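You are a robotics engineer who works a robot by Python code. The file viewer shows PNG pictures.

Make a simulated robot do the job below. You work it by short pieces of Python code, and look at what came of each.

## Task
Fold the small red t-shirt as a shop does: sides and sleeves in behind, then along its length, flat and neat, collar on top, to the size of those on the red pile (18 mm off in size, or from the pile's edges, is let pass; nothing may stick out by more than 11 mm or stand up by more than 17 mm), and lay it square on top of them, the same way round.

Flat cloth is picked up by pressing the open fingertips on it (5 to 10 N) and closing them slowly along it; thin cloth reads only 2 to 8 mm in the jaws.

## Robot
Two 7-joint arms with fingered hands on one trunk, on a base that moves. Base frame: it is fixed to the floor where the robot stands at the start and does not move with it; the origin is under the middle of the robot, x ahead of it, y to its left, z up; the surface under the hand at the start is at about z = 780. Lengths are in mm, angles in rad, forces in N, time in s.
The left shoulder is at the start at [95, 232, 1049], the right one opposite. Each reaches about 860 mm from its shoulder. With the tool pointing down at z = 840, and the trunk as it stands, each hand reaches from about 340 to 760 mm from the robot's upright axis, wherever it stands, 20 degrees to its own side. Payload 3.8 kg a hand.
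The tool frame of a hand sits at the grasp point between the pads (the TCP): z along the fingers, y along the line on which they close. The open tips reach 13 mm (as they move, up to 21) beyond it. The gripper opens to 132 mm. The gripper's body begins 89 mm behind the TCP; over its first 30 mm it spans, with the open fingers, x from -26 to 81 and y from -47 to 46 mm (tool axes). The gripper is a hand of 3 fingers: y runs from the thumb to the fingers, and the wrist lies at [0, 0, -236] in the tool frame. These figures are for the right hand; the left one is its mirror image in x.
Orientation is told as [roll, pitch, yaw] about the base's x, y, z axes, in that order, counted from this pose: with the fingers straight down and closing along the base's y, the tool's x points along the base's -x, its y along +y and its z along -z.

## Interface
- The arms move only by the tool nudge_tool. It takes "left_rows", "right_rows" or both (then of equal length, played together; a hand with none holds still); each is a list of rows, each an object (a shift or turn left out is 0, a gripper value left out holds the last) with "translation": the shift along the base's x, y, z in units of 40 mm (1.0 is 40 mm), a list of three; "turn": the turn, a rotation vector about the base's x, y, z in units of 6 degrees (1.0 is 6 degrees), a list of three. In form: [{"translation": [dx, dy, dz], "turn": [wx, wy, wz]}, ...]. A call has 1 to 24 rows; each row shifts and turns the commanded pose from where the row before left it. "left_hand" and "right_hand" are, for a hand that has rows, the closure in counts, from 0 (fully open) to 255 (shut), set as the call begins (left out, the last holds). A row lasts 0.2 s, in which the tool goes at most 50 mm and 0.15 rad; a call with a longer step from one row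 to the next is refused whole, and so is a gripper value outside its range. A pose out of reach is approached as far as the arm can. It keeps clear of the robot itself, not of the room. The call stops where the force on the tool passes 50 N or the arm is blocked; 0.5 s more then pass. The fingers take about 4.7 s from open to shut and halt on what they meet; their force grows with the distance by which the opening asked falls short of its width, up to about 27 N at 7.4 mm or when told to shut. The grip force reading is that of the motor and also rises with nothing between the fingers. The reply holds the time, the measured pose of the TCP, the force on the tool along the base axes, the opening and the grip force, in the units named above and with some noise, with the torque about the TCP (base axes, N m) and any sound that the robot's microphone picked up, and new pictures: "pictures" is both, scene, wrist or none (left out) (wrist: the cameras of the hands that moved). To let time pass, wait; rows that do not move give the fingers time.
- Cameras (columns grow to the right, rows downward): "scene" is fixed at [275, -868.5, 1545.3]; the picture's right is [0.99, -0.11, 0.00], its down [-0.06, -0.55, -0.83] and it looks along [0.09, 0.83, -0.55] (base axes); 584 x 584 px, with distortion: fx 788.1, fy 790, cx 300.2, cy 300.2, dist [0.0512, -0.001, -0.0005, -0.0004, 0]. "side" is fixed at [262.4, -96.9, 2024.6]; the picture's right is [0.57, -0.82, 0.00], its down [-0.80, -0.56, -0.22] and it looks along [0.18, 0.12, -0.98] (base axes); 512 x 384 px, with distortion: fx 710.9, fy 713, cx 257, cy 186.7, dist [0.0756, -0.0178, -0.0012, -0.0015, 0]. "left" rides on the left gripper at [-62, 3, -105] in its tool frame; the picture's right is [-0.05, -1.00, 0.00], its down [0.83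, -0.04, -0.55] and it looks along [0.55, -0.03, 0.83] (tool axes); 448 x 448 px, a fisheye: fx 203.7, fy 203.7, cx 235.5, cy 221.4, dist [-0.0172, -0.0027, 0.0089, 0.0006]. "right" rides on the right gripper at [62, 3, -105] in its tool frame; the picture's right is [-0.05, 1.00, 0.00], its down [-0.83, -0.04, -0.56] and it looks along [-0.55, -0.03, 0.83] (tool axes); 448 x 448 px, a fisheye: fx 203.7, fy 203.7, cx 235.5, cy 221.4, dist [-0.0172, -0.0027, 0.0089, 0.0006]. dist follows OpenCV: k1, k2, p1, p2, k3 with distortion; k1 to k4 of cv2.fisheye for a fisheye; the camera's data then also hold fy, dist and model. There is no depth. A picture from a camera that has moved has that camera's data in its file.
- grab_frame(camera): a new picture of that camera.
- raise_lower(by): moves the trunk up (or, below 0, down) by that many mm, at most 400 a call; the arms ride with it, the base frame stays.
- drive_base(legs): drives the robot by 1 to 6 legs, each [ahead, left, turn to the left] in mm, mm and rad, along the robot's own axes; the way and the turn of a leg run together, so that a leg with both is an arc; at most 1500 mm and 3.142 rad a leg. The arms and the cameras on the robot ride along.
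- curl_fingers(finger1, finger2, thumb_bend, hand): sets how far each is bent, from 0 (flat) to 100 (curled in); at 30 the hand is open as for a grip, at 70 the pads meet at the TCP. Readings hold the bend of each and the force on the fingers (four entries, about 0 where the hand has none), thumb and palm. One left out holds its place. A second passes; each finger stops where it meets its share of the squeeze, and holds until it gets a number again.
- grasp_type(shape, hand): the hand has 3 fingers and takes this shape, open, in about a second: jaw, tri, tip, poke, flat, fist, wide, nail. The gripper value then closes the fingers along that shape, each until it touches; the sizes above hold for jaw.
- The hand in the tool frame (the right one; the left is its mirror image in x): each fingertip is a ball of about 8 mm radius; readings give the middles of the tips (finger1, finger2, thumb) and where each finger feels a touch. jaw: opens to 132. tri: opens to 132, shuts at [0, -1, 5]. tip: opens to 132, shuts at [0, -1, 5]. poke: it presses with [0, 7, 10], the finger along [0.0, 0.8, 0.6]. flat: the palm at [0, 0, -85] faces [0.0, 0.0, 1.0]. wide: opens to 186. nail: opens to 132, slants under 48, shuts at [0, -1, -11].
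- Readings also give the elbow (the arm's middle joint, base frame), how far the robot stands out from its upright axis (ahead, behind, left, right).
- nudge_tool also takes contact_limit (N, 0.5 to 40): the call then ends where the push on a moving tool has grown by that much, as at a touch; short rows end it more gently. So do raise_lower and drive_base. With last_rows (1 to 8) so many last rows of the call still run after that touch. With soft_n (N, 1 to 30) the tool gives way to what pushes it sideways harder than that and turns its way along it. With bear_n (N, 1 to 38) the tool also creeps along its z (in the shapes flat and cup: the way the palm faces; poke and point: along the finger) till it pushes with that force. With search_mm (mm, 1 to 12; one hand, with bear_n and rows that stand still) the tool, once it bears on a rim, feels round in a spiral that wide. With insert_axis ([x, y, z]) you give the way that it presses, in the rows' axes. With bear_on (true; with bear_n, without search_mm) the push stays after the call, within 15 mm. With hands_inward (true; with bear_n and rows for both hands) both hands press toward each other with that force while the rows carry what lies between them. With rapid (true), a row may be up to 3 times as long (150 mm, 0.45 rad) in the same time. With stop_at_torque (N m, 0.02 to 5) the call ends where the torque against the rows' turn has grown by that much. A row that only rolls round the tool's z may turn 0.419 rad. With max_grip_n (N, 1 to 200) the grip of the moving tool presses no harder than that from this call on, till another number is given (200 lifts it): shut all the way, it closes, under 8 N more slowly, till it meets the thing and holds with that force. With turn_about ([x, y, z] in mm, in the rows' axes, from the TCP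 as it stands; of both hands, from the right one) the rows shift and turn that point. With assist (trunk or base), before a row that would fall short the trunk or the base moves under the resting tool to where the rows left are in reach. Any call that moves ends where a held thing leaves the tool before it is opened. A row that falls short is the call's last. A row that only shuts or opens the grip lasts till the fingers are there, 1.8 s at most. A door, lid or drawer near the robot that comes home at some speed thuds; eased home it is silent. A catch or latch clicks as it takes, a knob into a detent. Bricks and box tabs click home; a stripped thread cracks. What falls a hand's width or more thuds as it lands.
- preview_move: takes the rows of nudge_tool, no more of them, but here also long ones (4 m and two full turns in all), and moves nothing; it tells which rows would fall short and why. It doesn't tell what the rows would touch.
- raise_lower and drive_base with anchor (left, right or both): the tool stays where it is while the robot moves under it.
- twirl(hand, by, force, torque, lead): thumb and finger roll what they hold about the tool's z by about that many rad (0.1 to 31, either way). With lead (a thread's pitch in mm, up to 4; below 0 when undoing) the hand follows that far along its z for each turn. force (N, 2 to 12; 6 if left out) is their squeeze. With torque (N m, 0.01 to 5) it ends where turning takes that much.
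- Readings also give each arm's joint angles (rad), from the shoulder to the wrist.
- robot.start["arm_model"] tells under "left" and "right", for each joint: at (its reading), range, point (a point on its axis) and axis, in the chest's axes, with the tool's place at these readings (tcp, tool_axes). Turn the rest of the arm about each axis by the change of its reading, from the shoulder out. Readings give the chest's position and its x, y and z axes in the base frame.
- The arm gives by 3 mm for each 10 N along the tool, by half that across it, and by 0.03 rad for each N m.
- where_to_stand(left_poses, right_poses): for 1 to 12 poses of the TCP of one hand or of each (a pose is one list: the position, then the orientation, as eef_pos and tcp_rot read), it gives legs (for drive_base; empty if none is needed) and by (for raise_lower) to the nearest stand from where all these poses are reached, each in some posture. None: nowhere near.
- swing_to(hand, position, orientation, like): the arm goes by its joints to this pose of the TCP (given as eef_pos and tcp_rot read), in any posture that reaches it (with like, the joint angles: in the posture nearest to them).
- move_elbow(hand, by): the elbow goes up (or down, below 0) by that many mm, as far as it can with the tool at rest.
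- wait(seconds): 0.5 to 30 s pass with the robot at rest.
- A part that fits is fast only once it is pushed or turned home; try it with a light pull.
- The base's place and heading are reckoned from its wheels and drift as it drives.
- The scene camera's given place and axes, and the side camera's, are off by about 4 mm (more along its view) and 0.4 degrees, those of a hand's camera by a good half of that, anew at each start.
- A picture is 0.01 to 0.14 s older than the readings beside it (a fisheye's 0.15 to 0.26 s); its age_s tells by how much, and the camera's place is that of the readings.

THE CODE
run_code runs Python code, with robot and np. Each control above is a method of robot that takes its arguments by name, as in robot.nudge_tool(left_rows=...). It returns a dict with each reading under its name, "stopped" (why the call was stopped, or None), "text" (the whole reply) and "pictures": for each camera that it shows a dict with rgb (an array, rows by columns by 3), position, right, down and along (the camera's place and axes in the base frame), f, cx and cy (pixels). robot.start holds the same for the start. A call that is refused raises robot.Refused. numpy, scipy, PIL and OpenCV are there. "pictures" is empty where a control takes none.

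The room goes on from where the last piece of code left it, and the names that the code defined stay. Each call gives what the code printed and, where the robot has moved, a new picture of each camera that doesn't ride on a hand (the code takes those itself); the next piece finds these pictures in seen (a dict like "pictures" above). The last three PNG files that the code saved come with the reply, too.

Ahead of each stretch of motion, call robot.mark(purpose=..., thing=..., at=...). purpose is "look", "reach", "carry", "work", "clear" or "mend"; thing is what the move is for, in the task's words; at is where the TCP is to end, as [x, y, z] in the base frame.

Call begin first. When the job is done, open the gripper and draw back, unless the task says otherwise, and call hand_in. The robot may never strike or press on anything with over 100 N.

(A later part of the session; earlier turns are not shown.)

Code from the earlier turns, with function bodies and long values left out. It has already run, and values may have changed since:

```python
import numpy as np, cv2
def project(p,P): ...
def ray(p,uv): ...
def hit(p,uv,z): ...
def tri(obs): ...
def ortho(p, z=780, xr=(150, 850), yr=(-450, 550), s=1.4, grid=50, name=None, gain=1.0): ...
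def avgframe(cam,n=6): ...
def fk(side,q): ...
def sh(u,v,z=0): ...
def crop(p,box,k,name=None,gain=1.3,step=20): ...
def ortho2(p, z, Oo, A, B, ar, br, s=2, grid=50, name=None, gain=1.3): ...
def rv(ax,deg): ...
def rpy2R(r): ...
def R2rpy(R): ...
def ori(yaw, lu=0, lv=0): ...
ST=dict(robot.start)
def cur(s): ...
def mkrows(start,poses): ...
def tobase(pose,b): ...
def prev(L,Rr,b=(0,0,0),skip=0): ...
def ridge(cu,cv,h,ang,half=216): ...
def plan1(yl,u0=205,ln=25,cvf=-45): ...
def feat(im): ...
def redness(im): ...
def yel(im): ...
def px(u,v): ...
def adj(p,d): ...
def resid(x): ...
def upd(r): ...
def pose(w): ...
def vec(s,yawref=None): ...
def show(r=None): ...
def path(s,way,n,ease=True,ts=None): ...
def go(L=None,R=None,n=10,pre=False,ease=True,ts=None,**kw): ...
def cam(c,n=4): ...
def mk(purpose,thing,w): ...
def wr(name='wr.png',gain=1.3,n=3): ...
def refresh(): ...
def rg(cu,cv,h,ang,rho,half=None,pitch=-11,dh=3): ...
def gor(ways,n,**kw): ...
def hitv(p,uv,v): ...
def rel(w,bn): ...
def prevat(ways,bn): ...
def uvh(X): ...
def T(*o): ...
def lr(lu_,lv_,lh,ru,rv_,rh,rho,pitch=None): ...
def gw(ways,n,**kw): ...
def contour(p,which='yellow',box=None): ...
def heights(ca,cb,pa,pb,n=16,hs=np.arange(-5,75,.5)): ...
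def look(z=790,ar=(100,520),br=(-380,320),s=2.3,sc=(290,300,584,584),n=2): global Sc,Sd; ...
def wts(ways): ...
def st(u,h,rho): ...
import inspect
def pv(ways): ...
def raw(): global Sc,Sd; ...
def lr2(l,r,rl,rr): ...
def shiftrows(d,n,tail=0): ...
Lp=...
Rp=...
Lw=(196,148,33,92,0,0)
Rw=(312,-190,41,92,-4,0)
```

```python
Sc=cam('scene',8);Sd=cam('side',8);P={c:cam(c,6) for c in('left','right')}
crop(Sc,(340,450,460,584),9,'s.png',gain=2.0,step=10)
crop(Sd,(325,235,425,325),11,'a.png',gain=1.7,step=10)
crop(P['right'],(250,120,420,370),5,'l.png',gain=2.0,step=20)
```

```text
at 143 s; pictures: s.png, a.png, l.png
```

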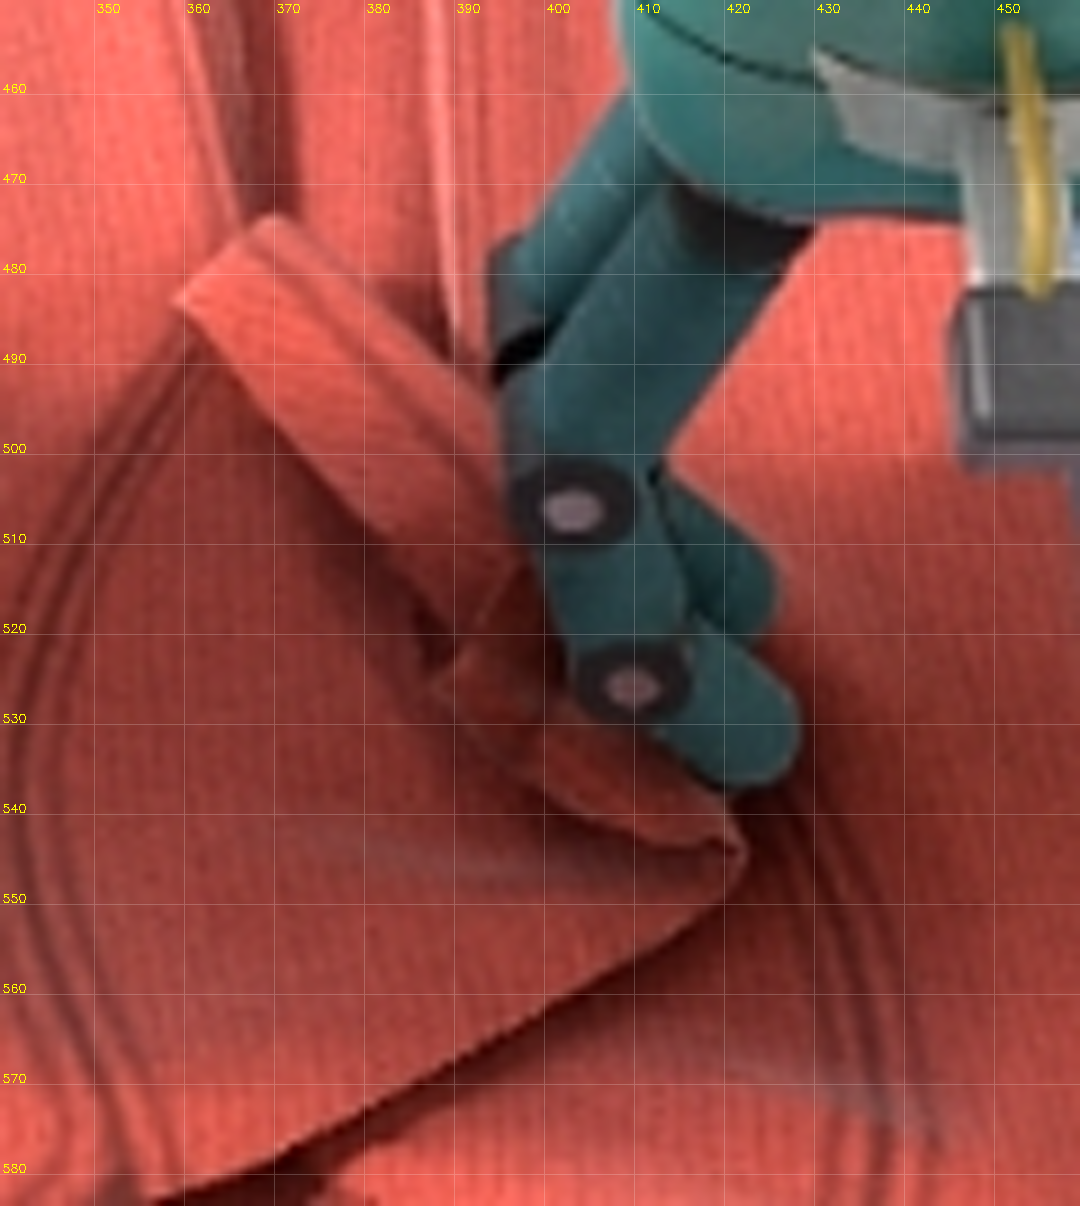

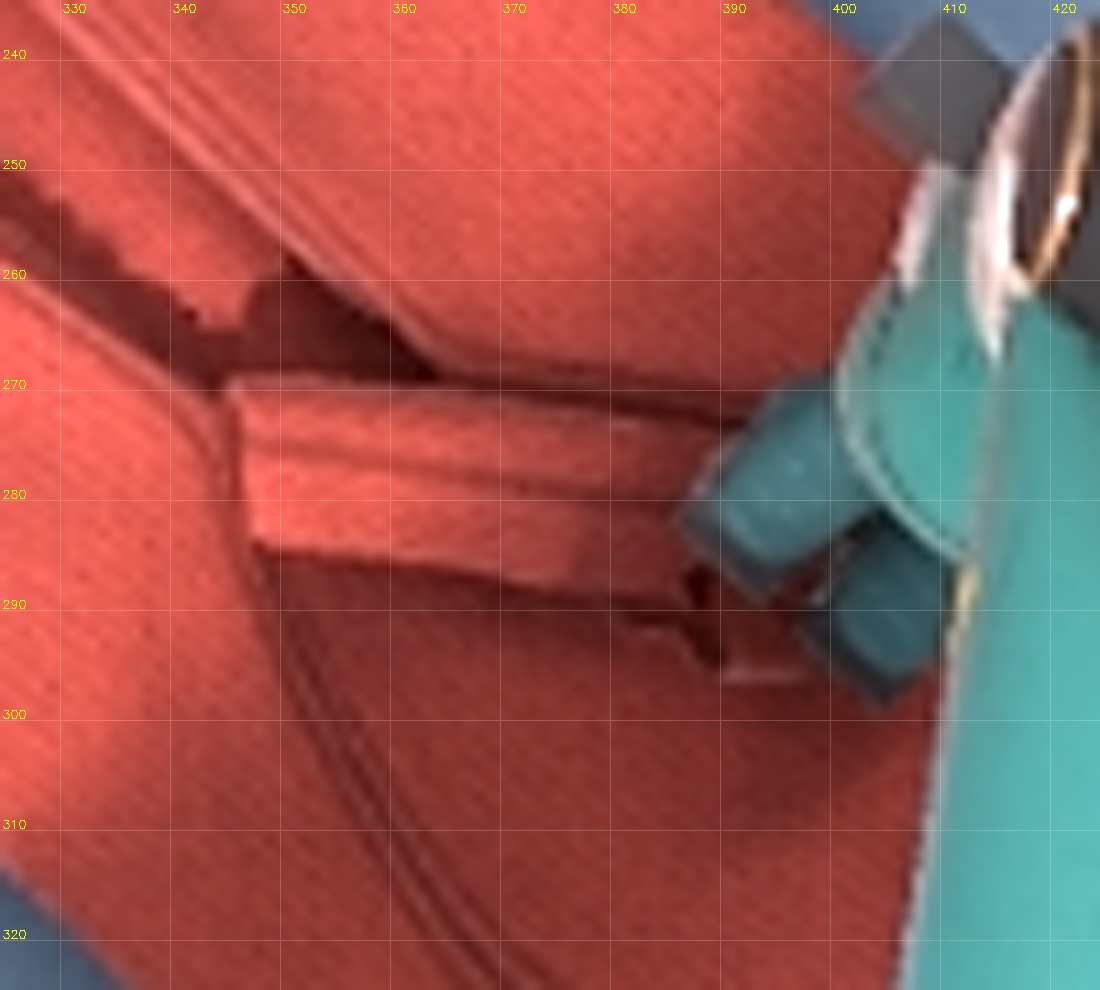

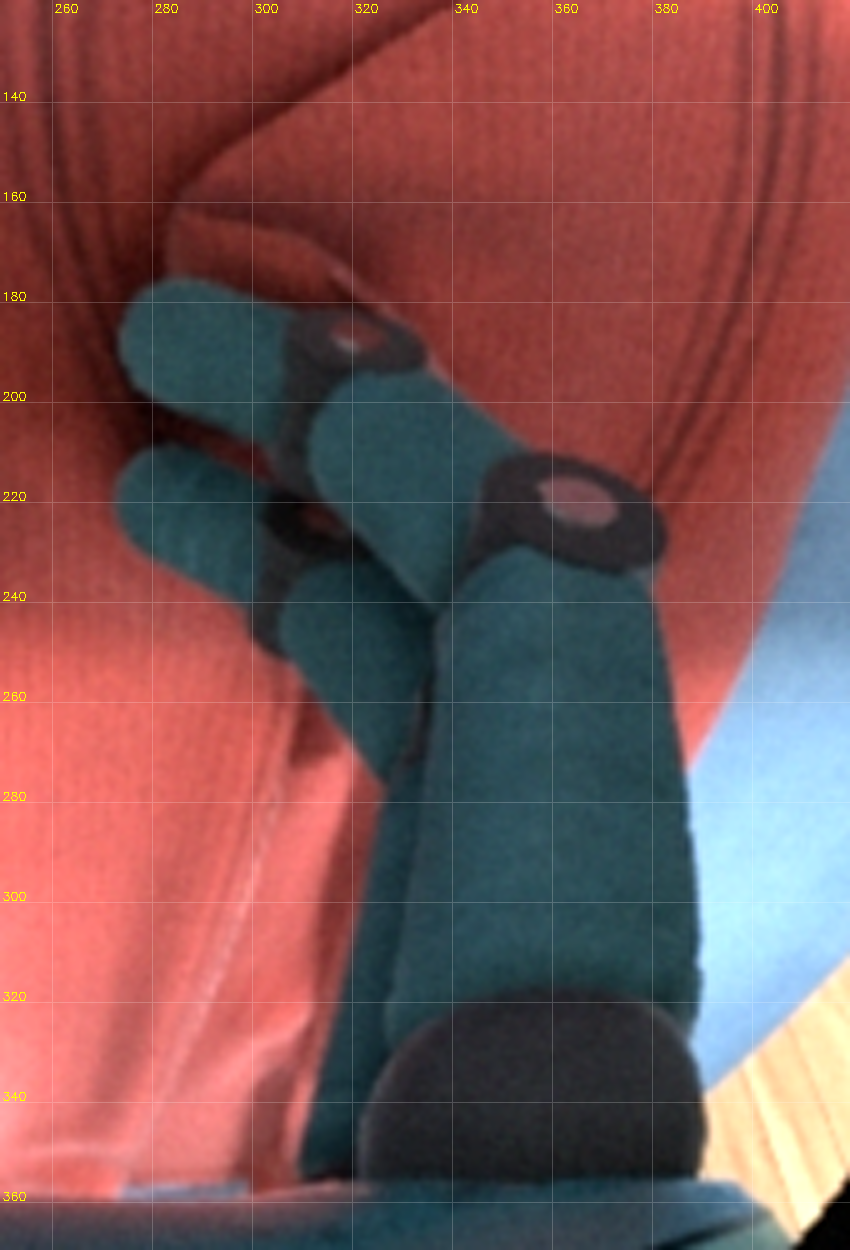

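```python
print(T((Sc,(358.7,482.8)),(Sd,(347.5,284))))
print(T((Sc,(370,473.5)),(Sd,(345.5,269.5))))
print(T((Sc,(387.5,526)),(Sd,(390,296))))
print(T((Sc,(422,544)),(P['right'],(283.5,162))))
print(T((Sc,(365,475)),(Sd,(342,272))))
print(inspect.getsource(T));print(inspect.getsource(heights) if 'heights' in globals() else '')
```

```text
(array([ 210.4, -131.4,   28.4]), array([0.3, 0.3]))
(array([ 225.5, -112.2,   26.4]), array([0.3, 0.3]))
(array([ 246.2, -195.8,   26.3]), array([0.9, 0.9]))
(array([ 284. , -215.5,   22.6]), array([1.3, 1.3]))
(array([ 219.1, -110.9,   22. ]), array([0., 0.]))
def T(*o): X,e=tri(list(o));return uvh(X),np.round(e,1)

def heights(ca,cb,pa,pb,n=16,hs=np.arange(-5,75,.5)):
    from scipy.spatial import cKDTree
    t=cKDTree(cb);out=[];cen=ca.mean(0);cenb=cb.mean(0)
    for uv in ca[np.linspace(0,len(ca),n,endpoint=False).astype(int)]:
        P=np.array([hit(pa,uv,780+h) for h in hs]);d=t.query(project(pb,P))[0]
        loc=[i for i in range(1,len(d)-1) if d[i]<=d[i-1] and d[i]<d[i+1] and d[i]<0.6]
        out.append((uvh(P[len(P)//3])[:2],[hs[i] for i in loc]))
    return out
at 143 s; pictures: none, as the robot has not moved
```

```python
def ln(a,d): return (a*np.cos(np.radians(d)),a*np.sin(np.radians(d)))
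n_=np.array([0.866,0.5]);f0=np.array([208,-176]);f1=np.array([286,-131])
l12=ln(-12,30)
t0=f0+29*n_;t1=f1+29*n_
Rp=[(300,-185,62,98,-6,-1),(255,-168,64,112,-9,-4),(t0[0],t0[1],52,120,*l12),(t0[0],t0[1],38,120,*l12)]
Lp=[(196,148,58,92,0,0),(190,146,78,90,0,0),(182,143,92,88,0,0),(175,140,100,86,0,0)]
mk('work','small red t-shirt: smooth the curled cuff',(t1[0],t1[1],39))
r=go(Lp,Rp,10)
r=go(None,[(t1[0],t1[1],39,120,*l12)],10)
look(z=795,ar=(100,400),br=(-400,260),s=2.3,sc=(270,330,500,584));P=wr()
```

```text
t 145.9 stopped None []
left [175.1 140.8  99.8  86.2  -0.2   0.1] F(u,v,z) [0.1 0.  0. ] w 42.3 g 0.2 ff [0.0, 0.0, 0.0, 0.0, 0.1, 0.0] tips [[-12.0, 30.4, 5.4], [12.0, 30.2, 5.8], [-0.1, -31.0, 4.0]]
right [ 233.3 -161.6   37.9  119.8  -10.7   -5.9] F(u,v,z) [0.5 0.5 0.2] w 43.0 g 0.0 ff [0.1, 0.0, 0.0, 0.0, 0.1, 0.0] tips [[11.8, 28.6, 4.9], [-11.7, 29.2, 4.3], [-0.6, -31.6, 3.6]]
t 148.2 stopped None []
left [175.2 140.7  99.7  86.2  -0.2   0.1] F(u,v,z) [0.2 0.1 0. ] w 42.3 g 0.1 ff [0.1, 0.0, 0.0, 0.0, 0.1, 0.1] tips [[-12.0, 30.4, 5.4], [12.0, 30.2, 5.8], [-0.1, -31.0, 4.0]]
right [ 311.6 -117.    38.9  120.   -10.3   -6. ] F(u,v,z) [0.6 0.3 0.1] w 43.0 g 0.0 ff [0.0, 0.0, 0.0, 0.0, 0.0, 0.0] tips [[11.8, 28.6, 4.9], [-11.6, 30.6, 5.0], [-0.6, -31.6, 3.6]]
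at 148 s; pictures: scene, side, a.png, s.png, wr.png
```

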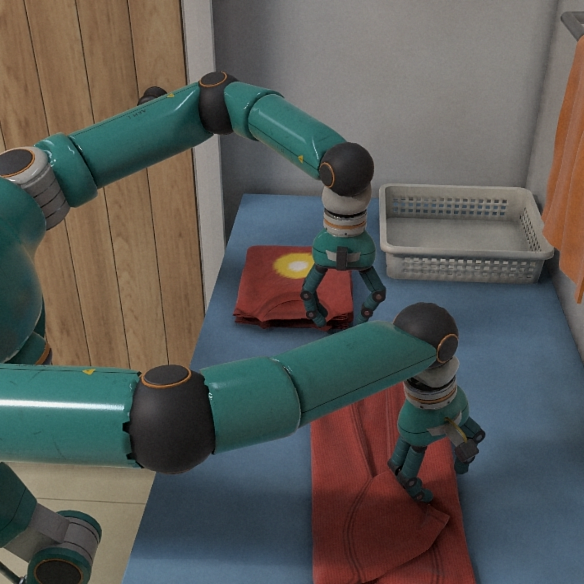

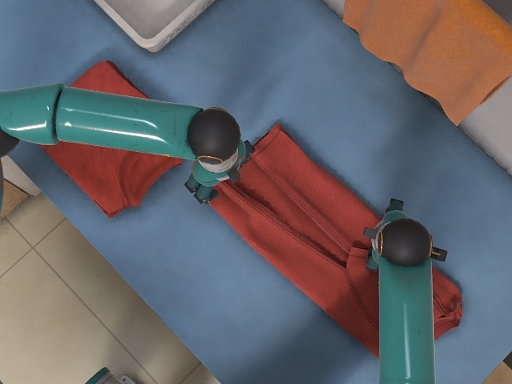

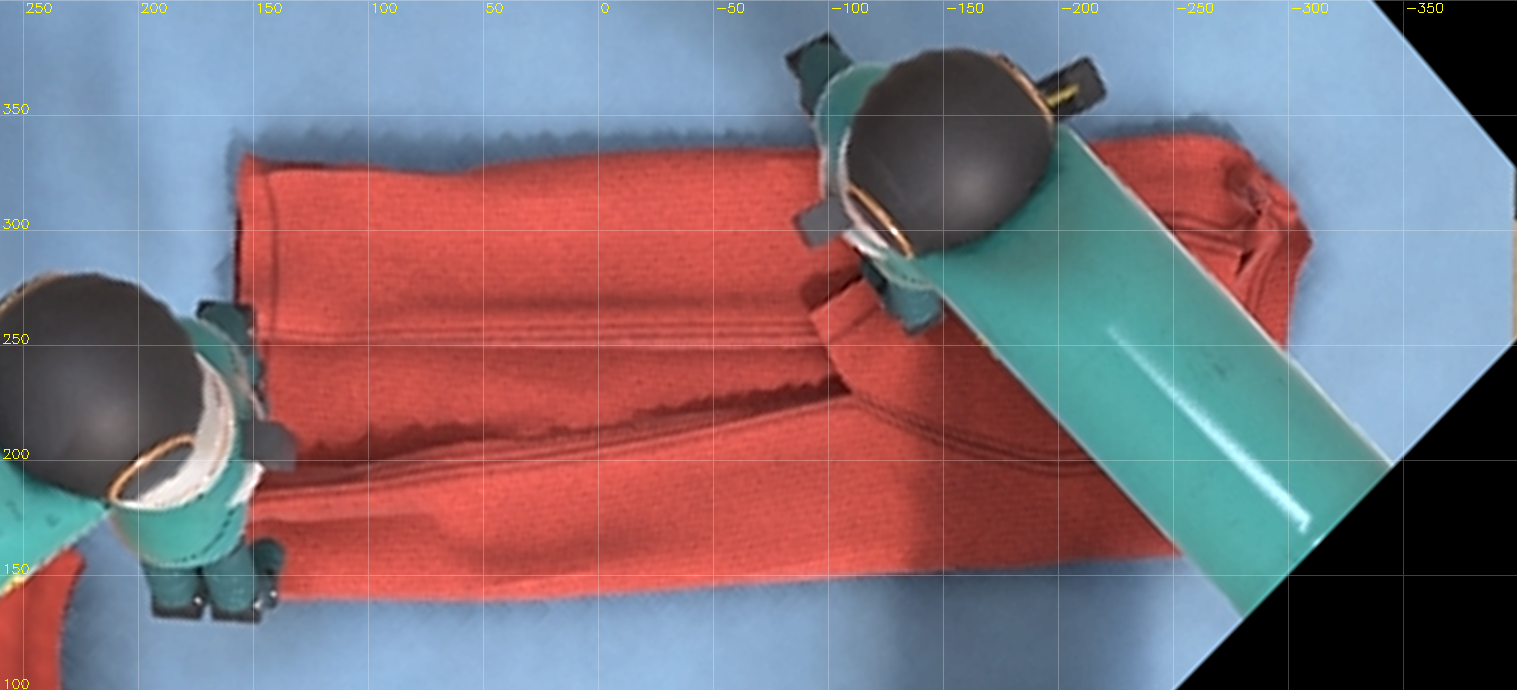

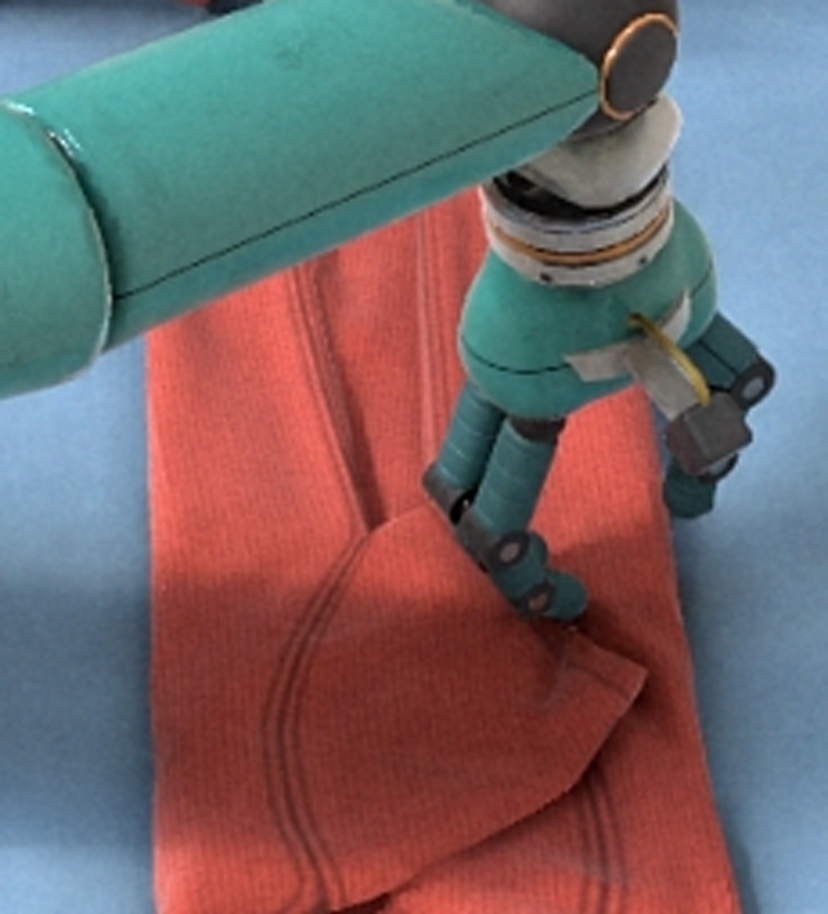

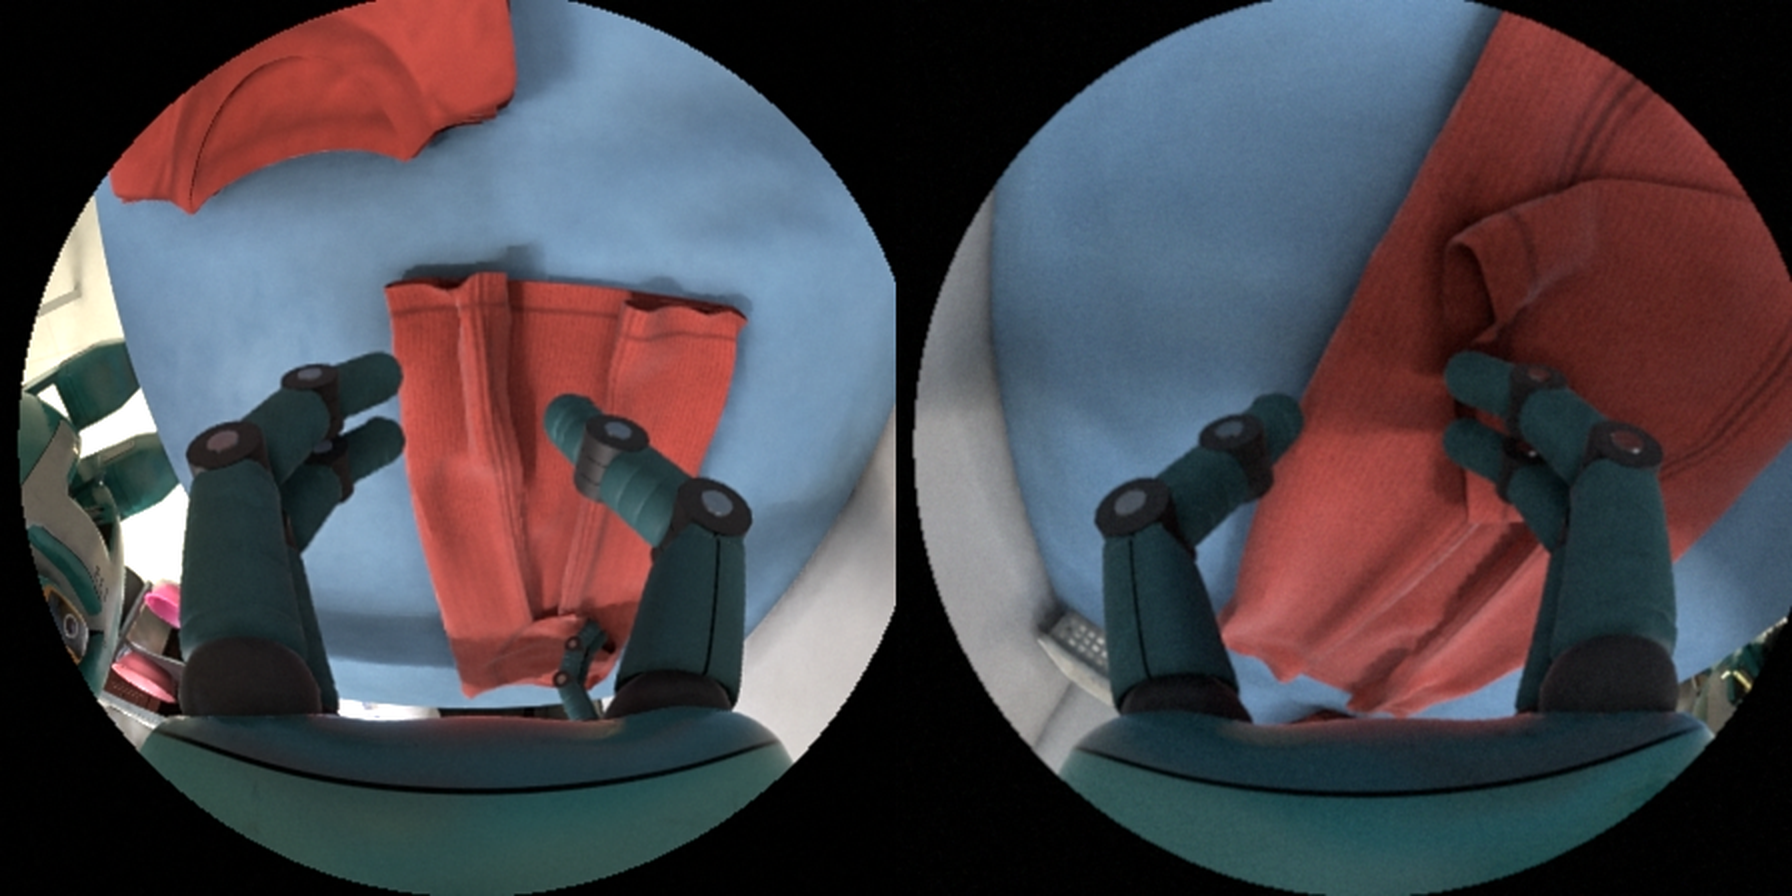

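```python
def B(u,v,hd):
    p=sh(u,v,0);return (round(p[0],1),round(p[1],1),round(np.radians(hd-10.3),3))
b0=ST['robot x, y, heading'];print(uvh(np.array([b0[0],b0[1],780])),np.degrees(b0[2])+10.3)
def d4(yl=0,yr=0,lre=(-8,-10),lle=(0,0)):
    return [((250,80,110,50,0,0),(230,-130,100,75,-5,0)),
     ((318,-272,95,yl,0,-8),(178,-287,95,yr,0,-8)),
     ((318,-275,20,yl,0,-8),(178,-287,20,yr,0,-8)),
     ((317,-180,125,yl,0,-8),(175,-185,130,yr,-2,-8)),
     ((315,-72,228,yl,0,-4),(171,-72,232,yr,-4,-8)),
     ((313,35,135,yl,0,0),(168,40,135,yr,-6,-9)),
     ((311,124,48,yl,*lle),(164,133,48,yr,*lre)),
     ((311,185,48,yl,*lle),(164,190,48,yr,*lre))]
for bb in [(-280,0,-30),(-270,-20,-25),(-260,0,-20),(-260,30,-30),(-260,-40,-15)]:
    w=d4();
    refresh()
    bn=B(*bb);w[0]=None
    Ls=[rel(x[0],bn) for x in w[1:]];Rs=[rel(x[1],bn) for x in w[1:]]
    rr=robot.preview_move(left_rows=mkrows(cur('left'),Ls),right_rows=mkrows(cur('right'),Rs))
    print(bb,[l[:330] for l in rr['text'].split('\n') if 'fingertips' not in l])
```

```text
[-388.8  -47.3    0. ] 0.15864702618443083
(-280, 0, -30) ['every row is in reach']
(-270, -20, -25) ['every row is in reach']
(-260, 0, -20) ['left hand would fall short: row 1, 2 (row 1: the arm is stretched; short by 22.0 mm and 0.105 rad; another posture of the arm reaches the last pose; with assist the robot looks for a place from which the rows are in reach)']
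(-260, 30, -30) ['every row is in reach']
(-260, -40, -15) ['left hand would fall short: row 1, 2 (row 1: the arm is stretched; short by 12.0 mm and 0.052 rad; another posture of the arm reaches the last pose; with assist the robot looks for a place from which the rows are in reach)']
at 148 s; pictures: scene, side
```

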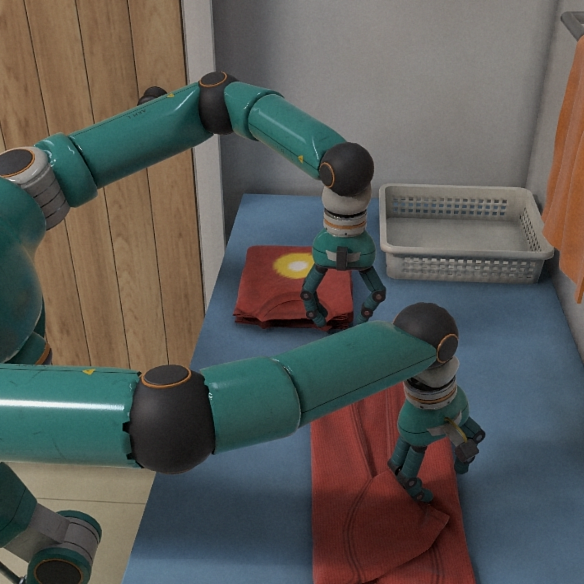

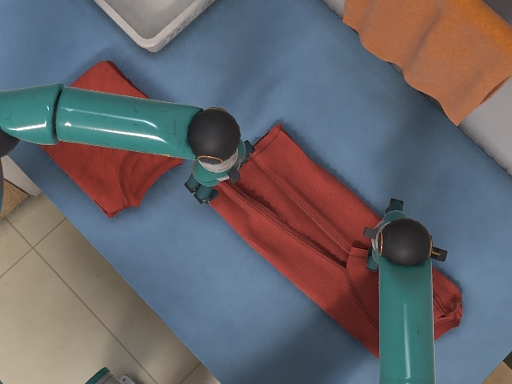

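```python
def tf(w,bfrom,bto):
    # pose w (table frame) as it must be at stand bto so that riding to stand bfrom gives w ; stands as (u,v,heading deg)
    d=np.radians(bto[2]-bfrom[2]);R=np.array([[np.cos(d),-np.sin(d)],[np.sin(d),np.cos(d)]])
    p=R@(np.array(w[:2])-np.array(bfrom[:2]))+np.array(bto[:2]);l=R@np.array(w[4:6])
    return (p[0],p[1],w[2],w[3]+np.degrees(d),l[0],l[1])
def stand():
    b=ST['robot x, y, heading'];q=uvh(np.array([b[0],b[1],780]));return (q[0],q[1],np.degrees(b[2])+10.3)
def leg(bto):
    b=stand();th=np.radians(bto[2]-b[2]);a=-np.radians(b[2])-th/2
    d=np.array([[np.cos(a),-np.sin(a)],[np.sin(a),np.cos(a)]])@(np.array(bto[:2])-np.array(b[:2]))/np.sinc(th/2/np.pi)
    return [float(d[0]),float(d[1]),float(th)]
bA=(-270,-10,-30)
HL=(320,-262,100,0,0,-5);HR=(176,-272,100,0,0,-5)
pl=tf(HL,bA,stand());pr=tf(HR,bA,stand());print(np.round(pl),np.round(pr),leg(bA))
mk('reach','small red t-shirt: both shoulders',HR)
Rp=[(305,-118,72,112,-9,-5),(235,-100,100,72,-3,-5),pr]
Lp=[(185,128,102,80,0,0),(225,75,104,56,1,-2),pl]
go(Lp,Rp,17,pre=True,ts=[0.18,0.58,1])
```

```text
[248.  31. 100.  30.   3.  -4.] [128. -50. 100.  30.   3.  -4.] [106.41462010315279, 67.40663946054471, -0.5263676885537149]
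left_rows max step 12.140990915777333 4.288903342402212
right_rows max step 20.112156194903648 7.484554158012197
every row is in reach
left fingertips at the last pose, as now bent (base frame): [[497.0, 20.0, 878.0], [475.0, 12.0, 877.0], [506.0, -41.0, 873.0]]
right fingertips at the last pose, as now bent (base frame): [[343.0, -49.0, 877.0], [365.0, -40.0, 877.0], [374.0, -101.0, 873.0]]
at 148 s; pictures: scene, side
```

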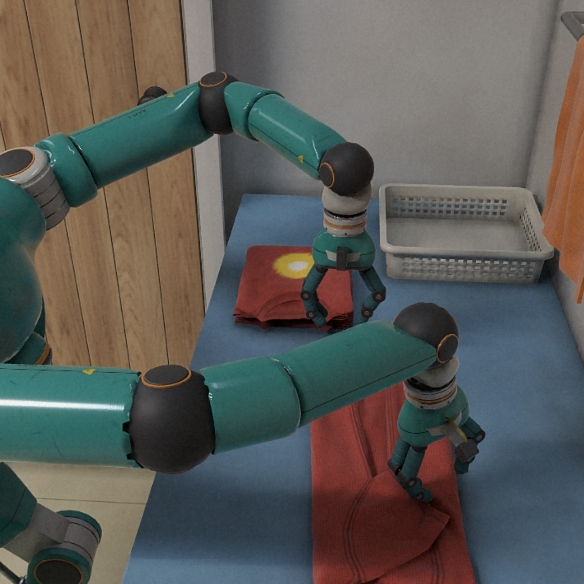

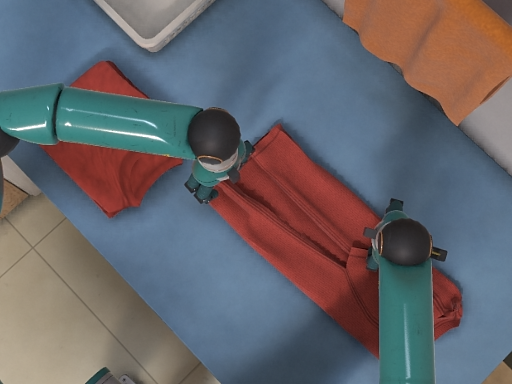

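```python
r=go(Lp,Rp,17,ts=[0.18,0.58,1],left_hand=181,right_hand=181)
look(z=792,ar=(100,400),br=(-400,260),s=2.3,sc=(270,330,500,584),n=4);P=wr()
Sd1,Sc1,P1=Sd,Sc,P
```

```text
t 152.0 stopped None []
left [246.9  31.9 100.1  30.1   2.3  -4.4] F(u,v,z) [0.2 0.4 0.4] w 39.5 g 0.0 ff [0.0, 0.0, 0.1, 0.0, 0.1, 0.0] tips [[-11.1, 26.9, 5.0], [12.2, 26.9, 5.1], [-0.2, -28.2, 3.7]]
right [127.6 -50.5  99.2  30.2   2.6  -4.5] F(u,v,z) [0.5 0.2 0. ] w 38.8 g 0.1 ff [0.0, 0.0, 0.0, 0.0, 0.0, 0.1] tips [[12.2, 26.7, 4.4], [-12.0, 27.6, 5.7], [-0.4, -27.4, 3.5]]
at 152 s; pictures: scene, side, a.png, s.png, wr.png
```

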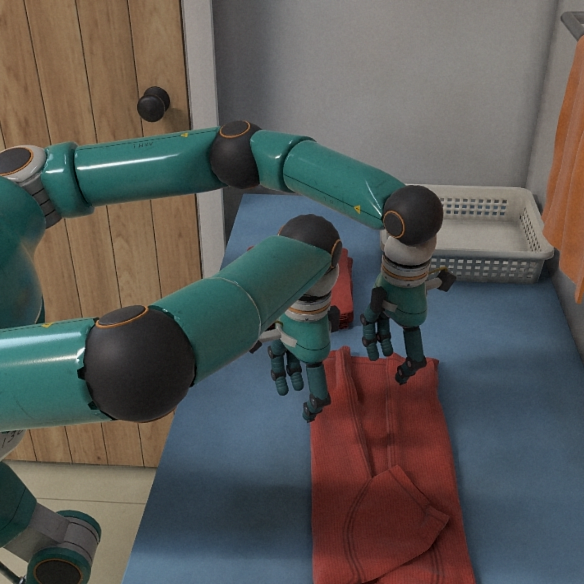

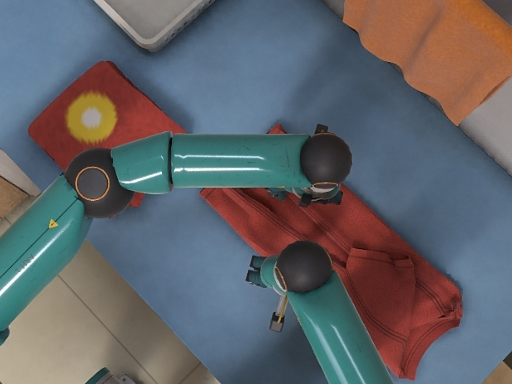

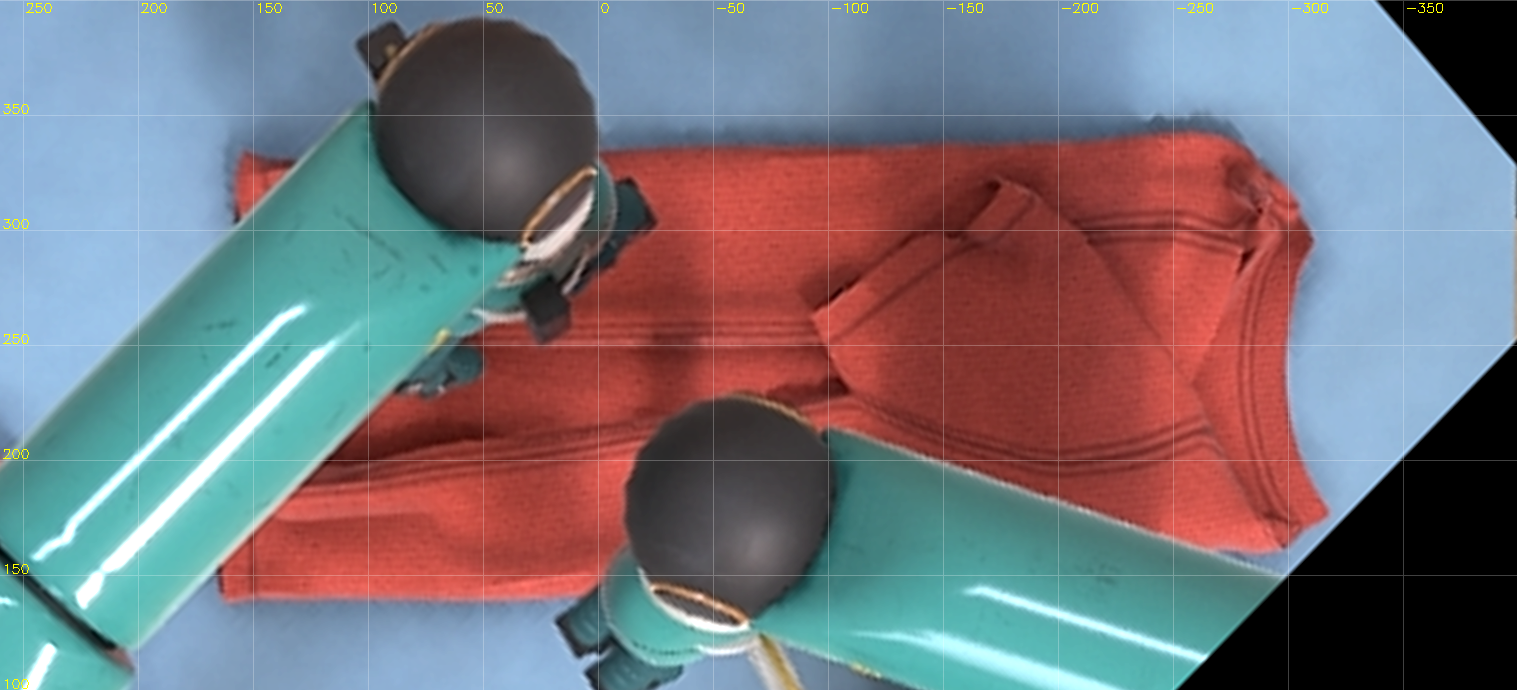

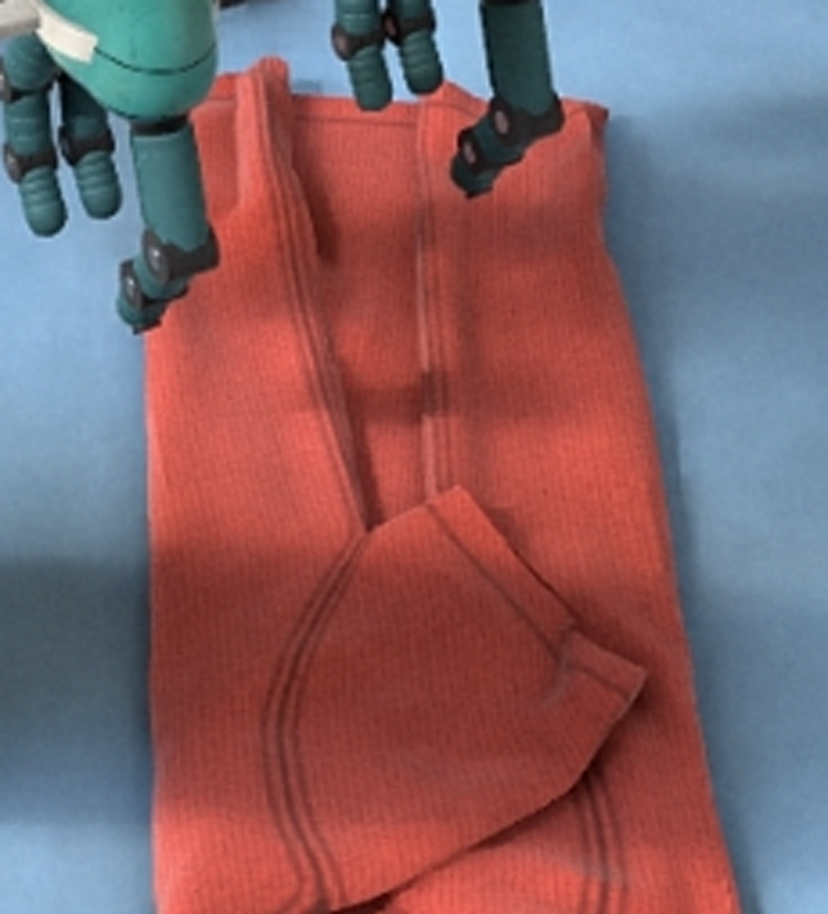

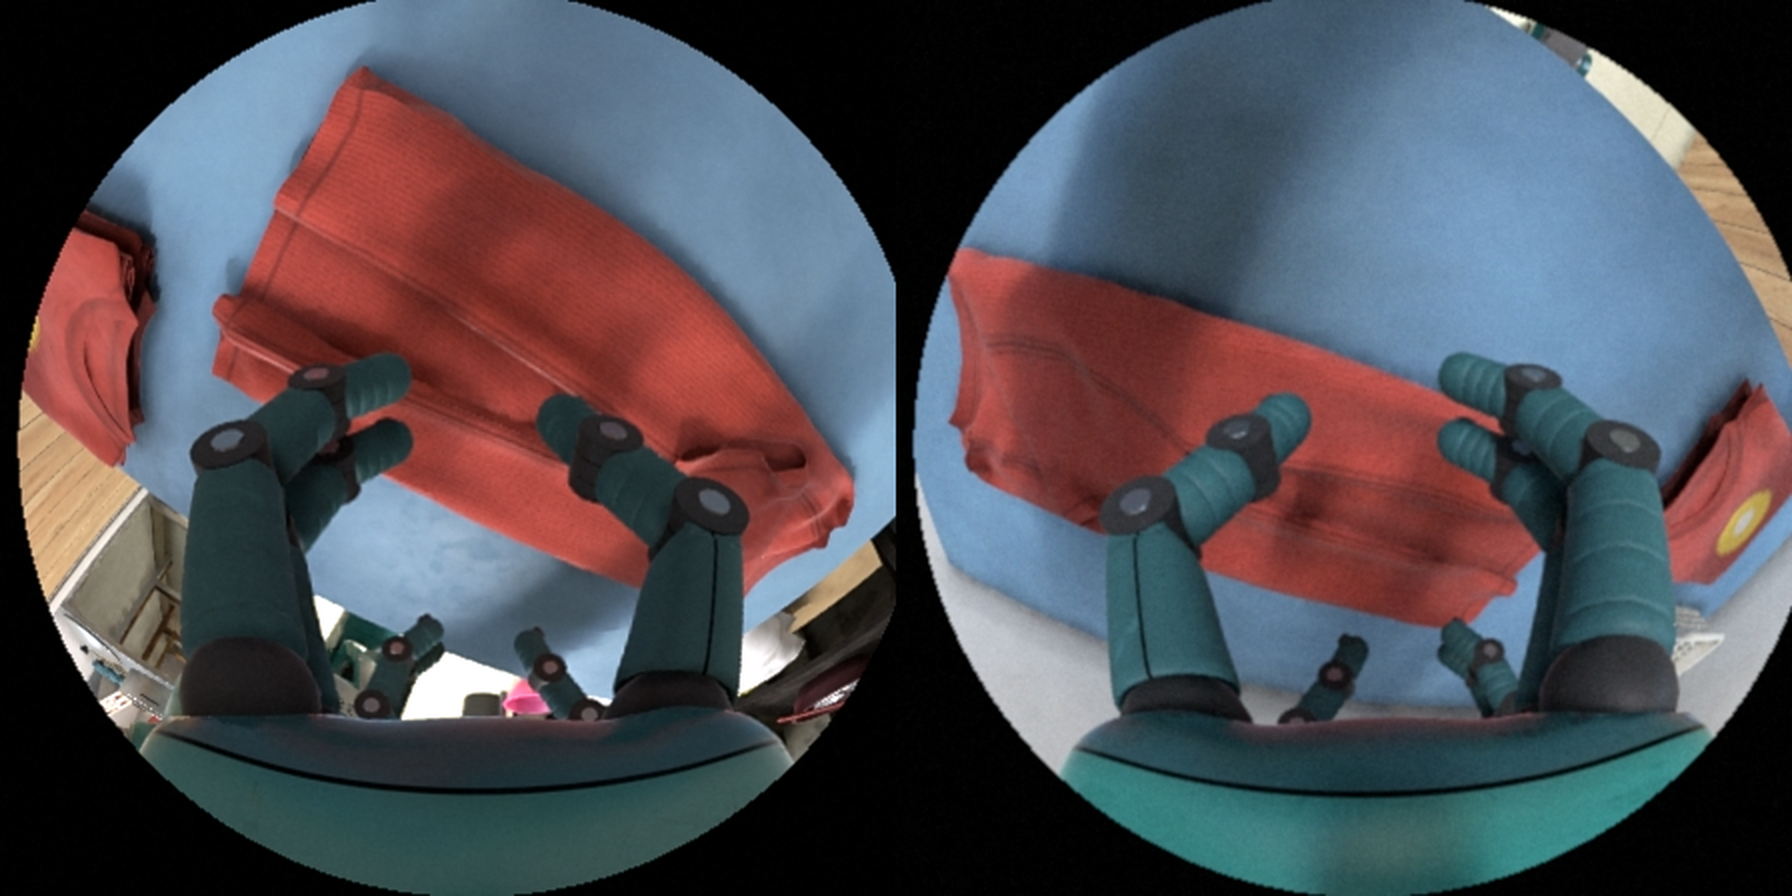

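```python
P={c:cam(c,10) for c in('left','right')};Sd=cam('side',10);Sc=cam('scene',8)
crop(P['left'],(320,190,448,310),9,'l.png',gain=1.6,step=10)
crop(P['right'],(15,115,135,275),7,'s.png',gain=2.0,step=10)
crop(Sd,(395,265,480,384),10,'a.png',gain=1.7,step=10)
```

```text
at 152 s; pictures: l.png, s.png, a.png
```

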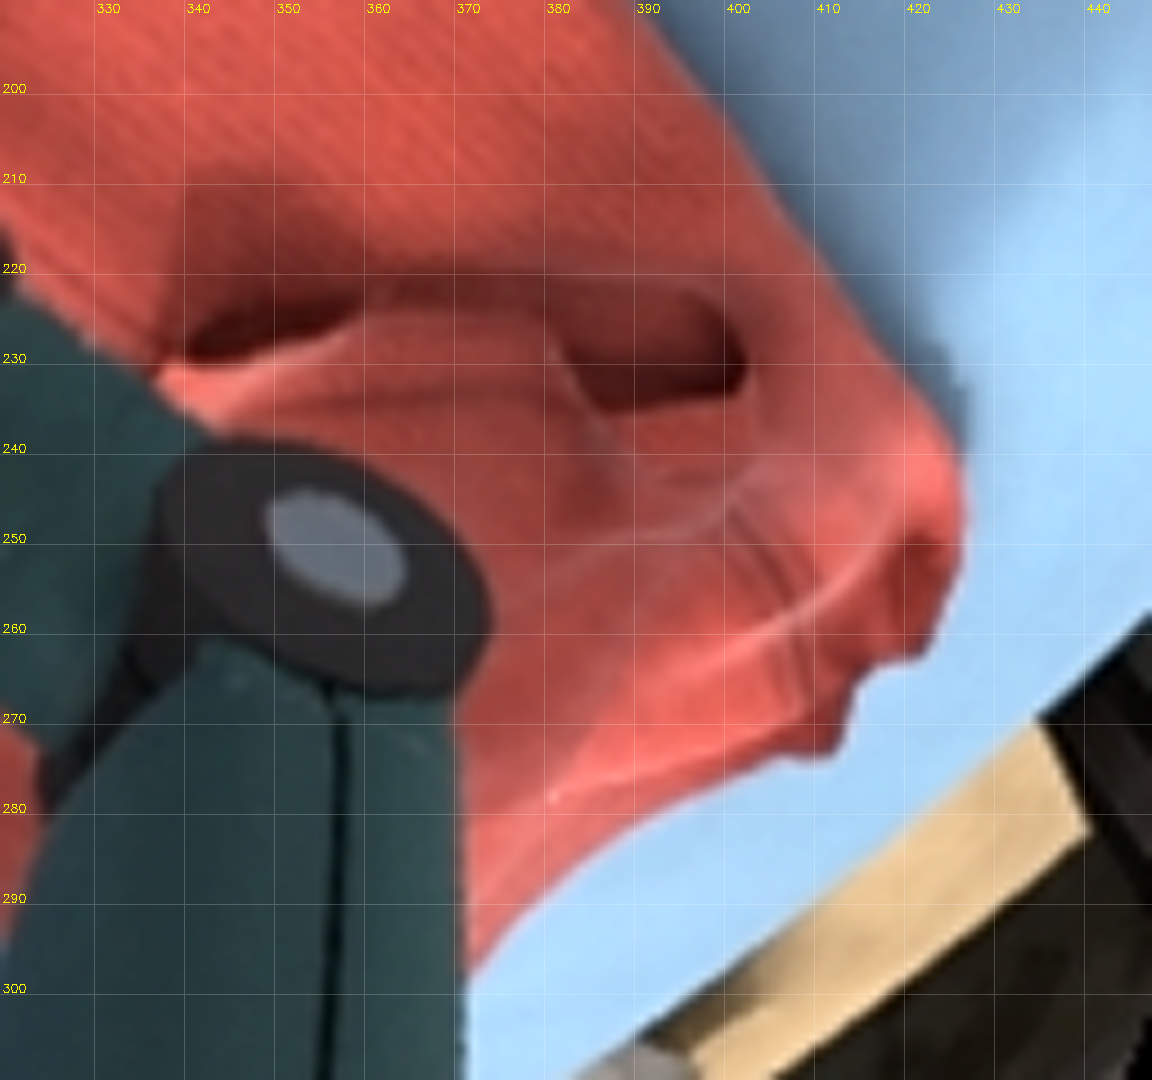

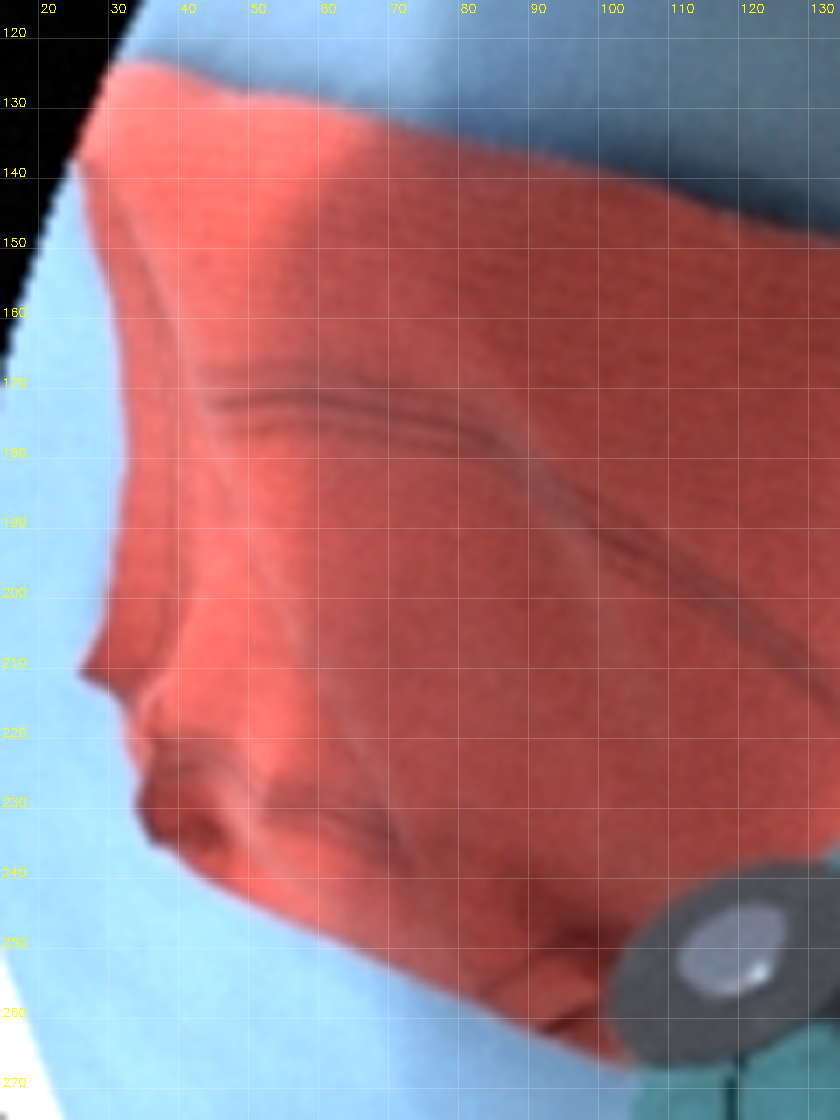

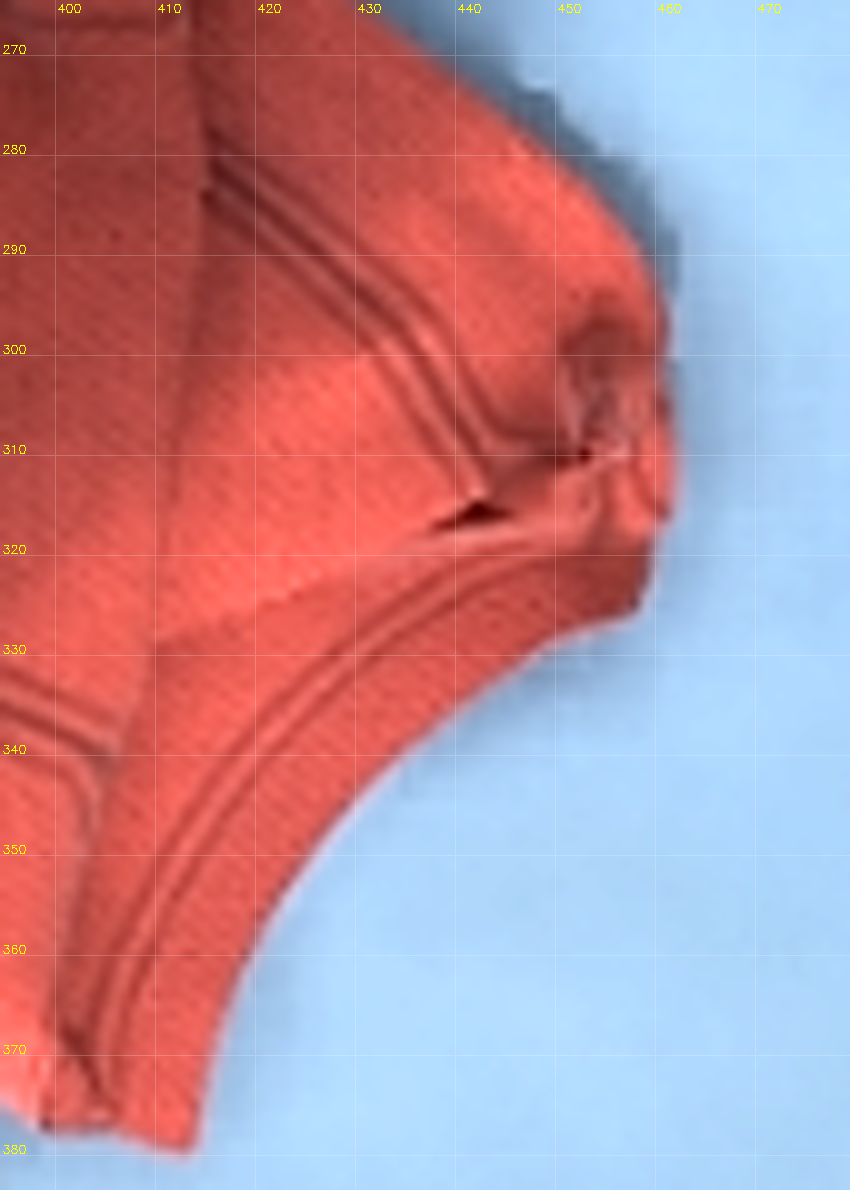

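```python
L_,R_=P['left'],P['right']
print('far collar tip',T((Sd,(458,326)),(L_,(411.5,273)),(R_,(26,210.5))))
print('ridge',T((Sd,(461,316.5)),(L_,(421.5,262))),T((Sd,(461,316.5)),(R_,(34.5,230))))
print('seam end far',T((Sd,(443,313)),(L_,(408,268))),T((Sd,(443,313)),(R_,(38,222))))
print('seam end near',T((Sd,(405,339)),(R_,(44,172.5))))
crop(Sc,(300,335,460,584),5,'s.png',gain=2.0,step=10)
crop(L_,(90,20,260,220),6,'l.png',gain=1.6,step=10)
crop(Sd,(190,110,440,330),5,'a.png',gain=1.7,step=10)
```

```text
far collar tip (array([ 289.7, -309.4,   15.7]), array([4.2, 3.7, 1.6]))
ridge (array([ 311.3, -304. ,   14.9]), array([1.7, 1.7])) (array([ 314.1, -297.8,   16.4]), array([7.5, 7.5]))
seam end far (array([ 288.9, -277.4,   20.7]), array([2., 2.])) (array([ 291.9, -276.9,   20.5]), array([1.4, 1.4]))
seam end near (array([ 214.3, -263.8,   12.5]), array([1., 1.]))
at 152 s; pictures: s.png, l.png, a.png
```

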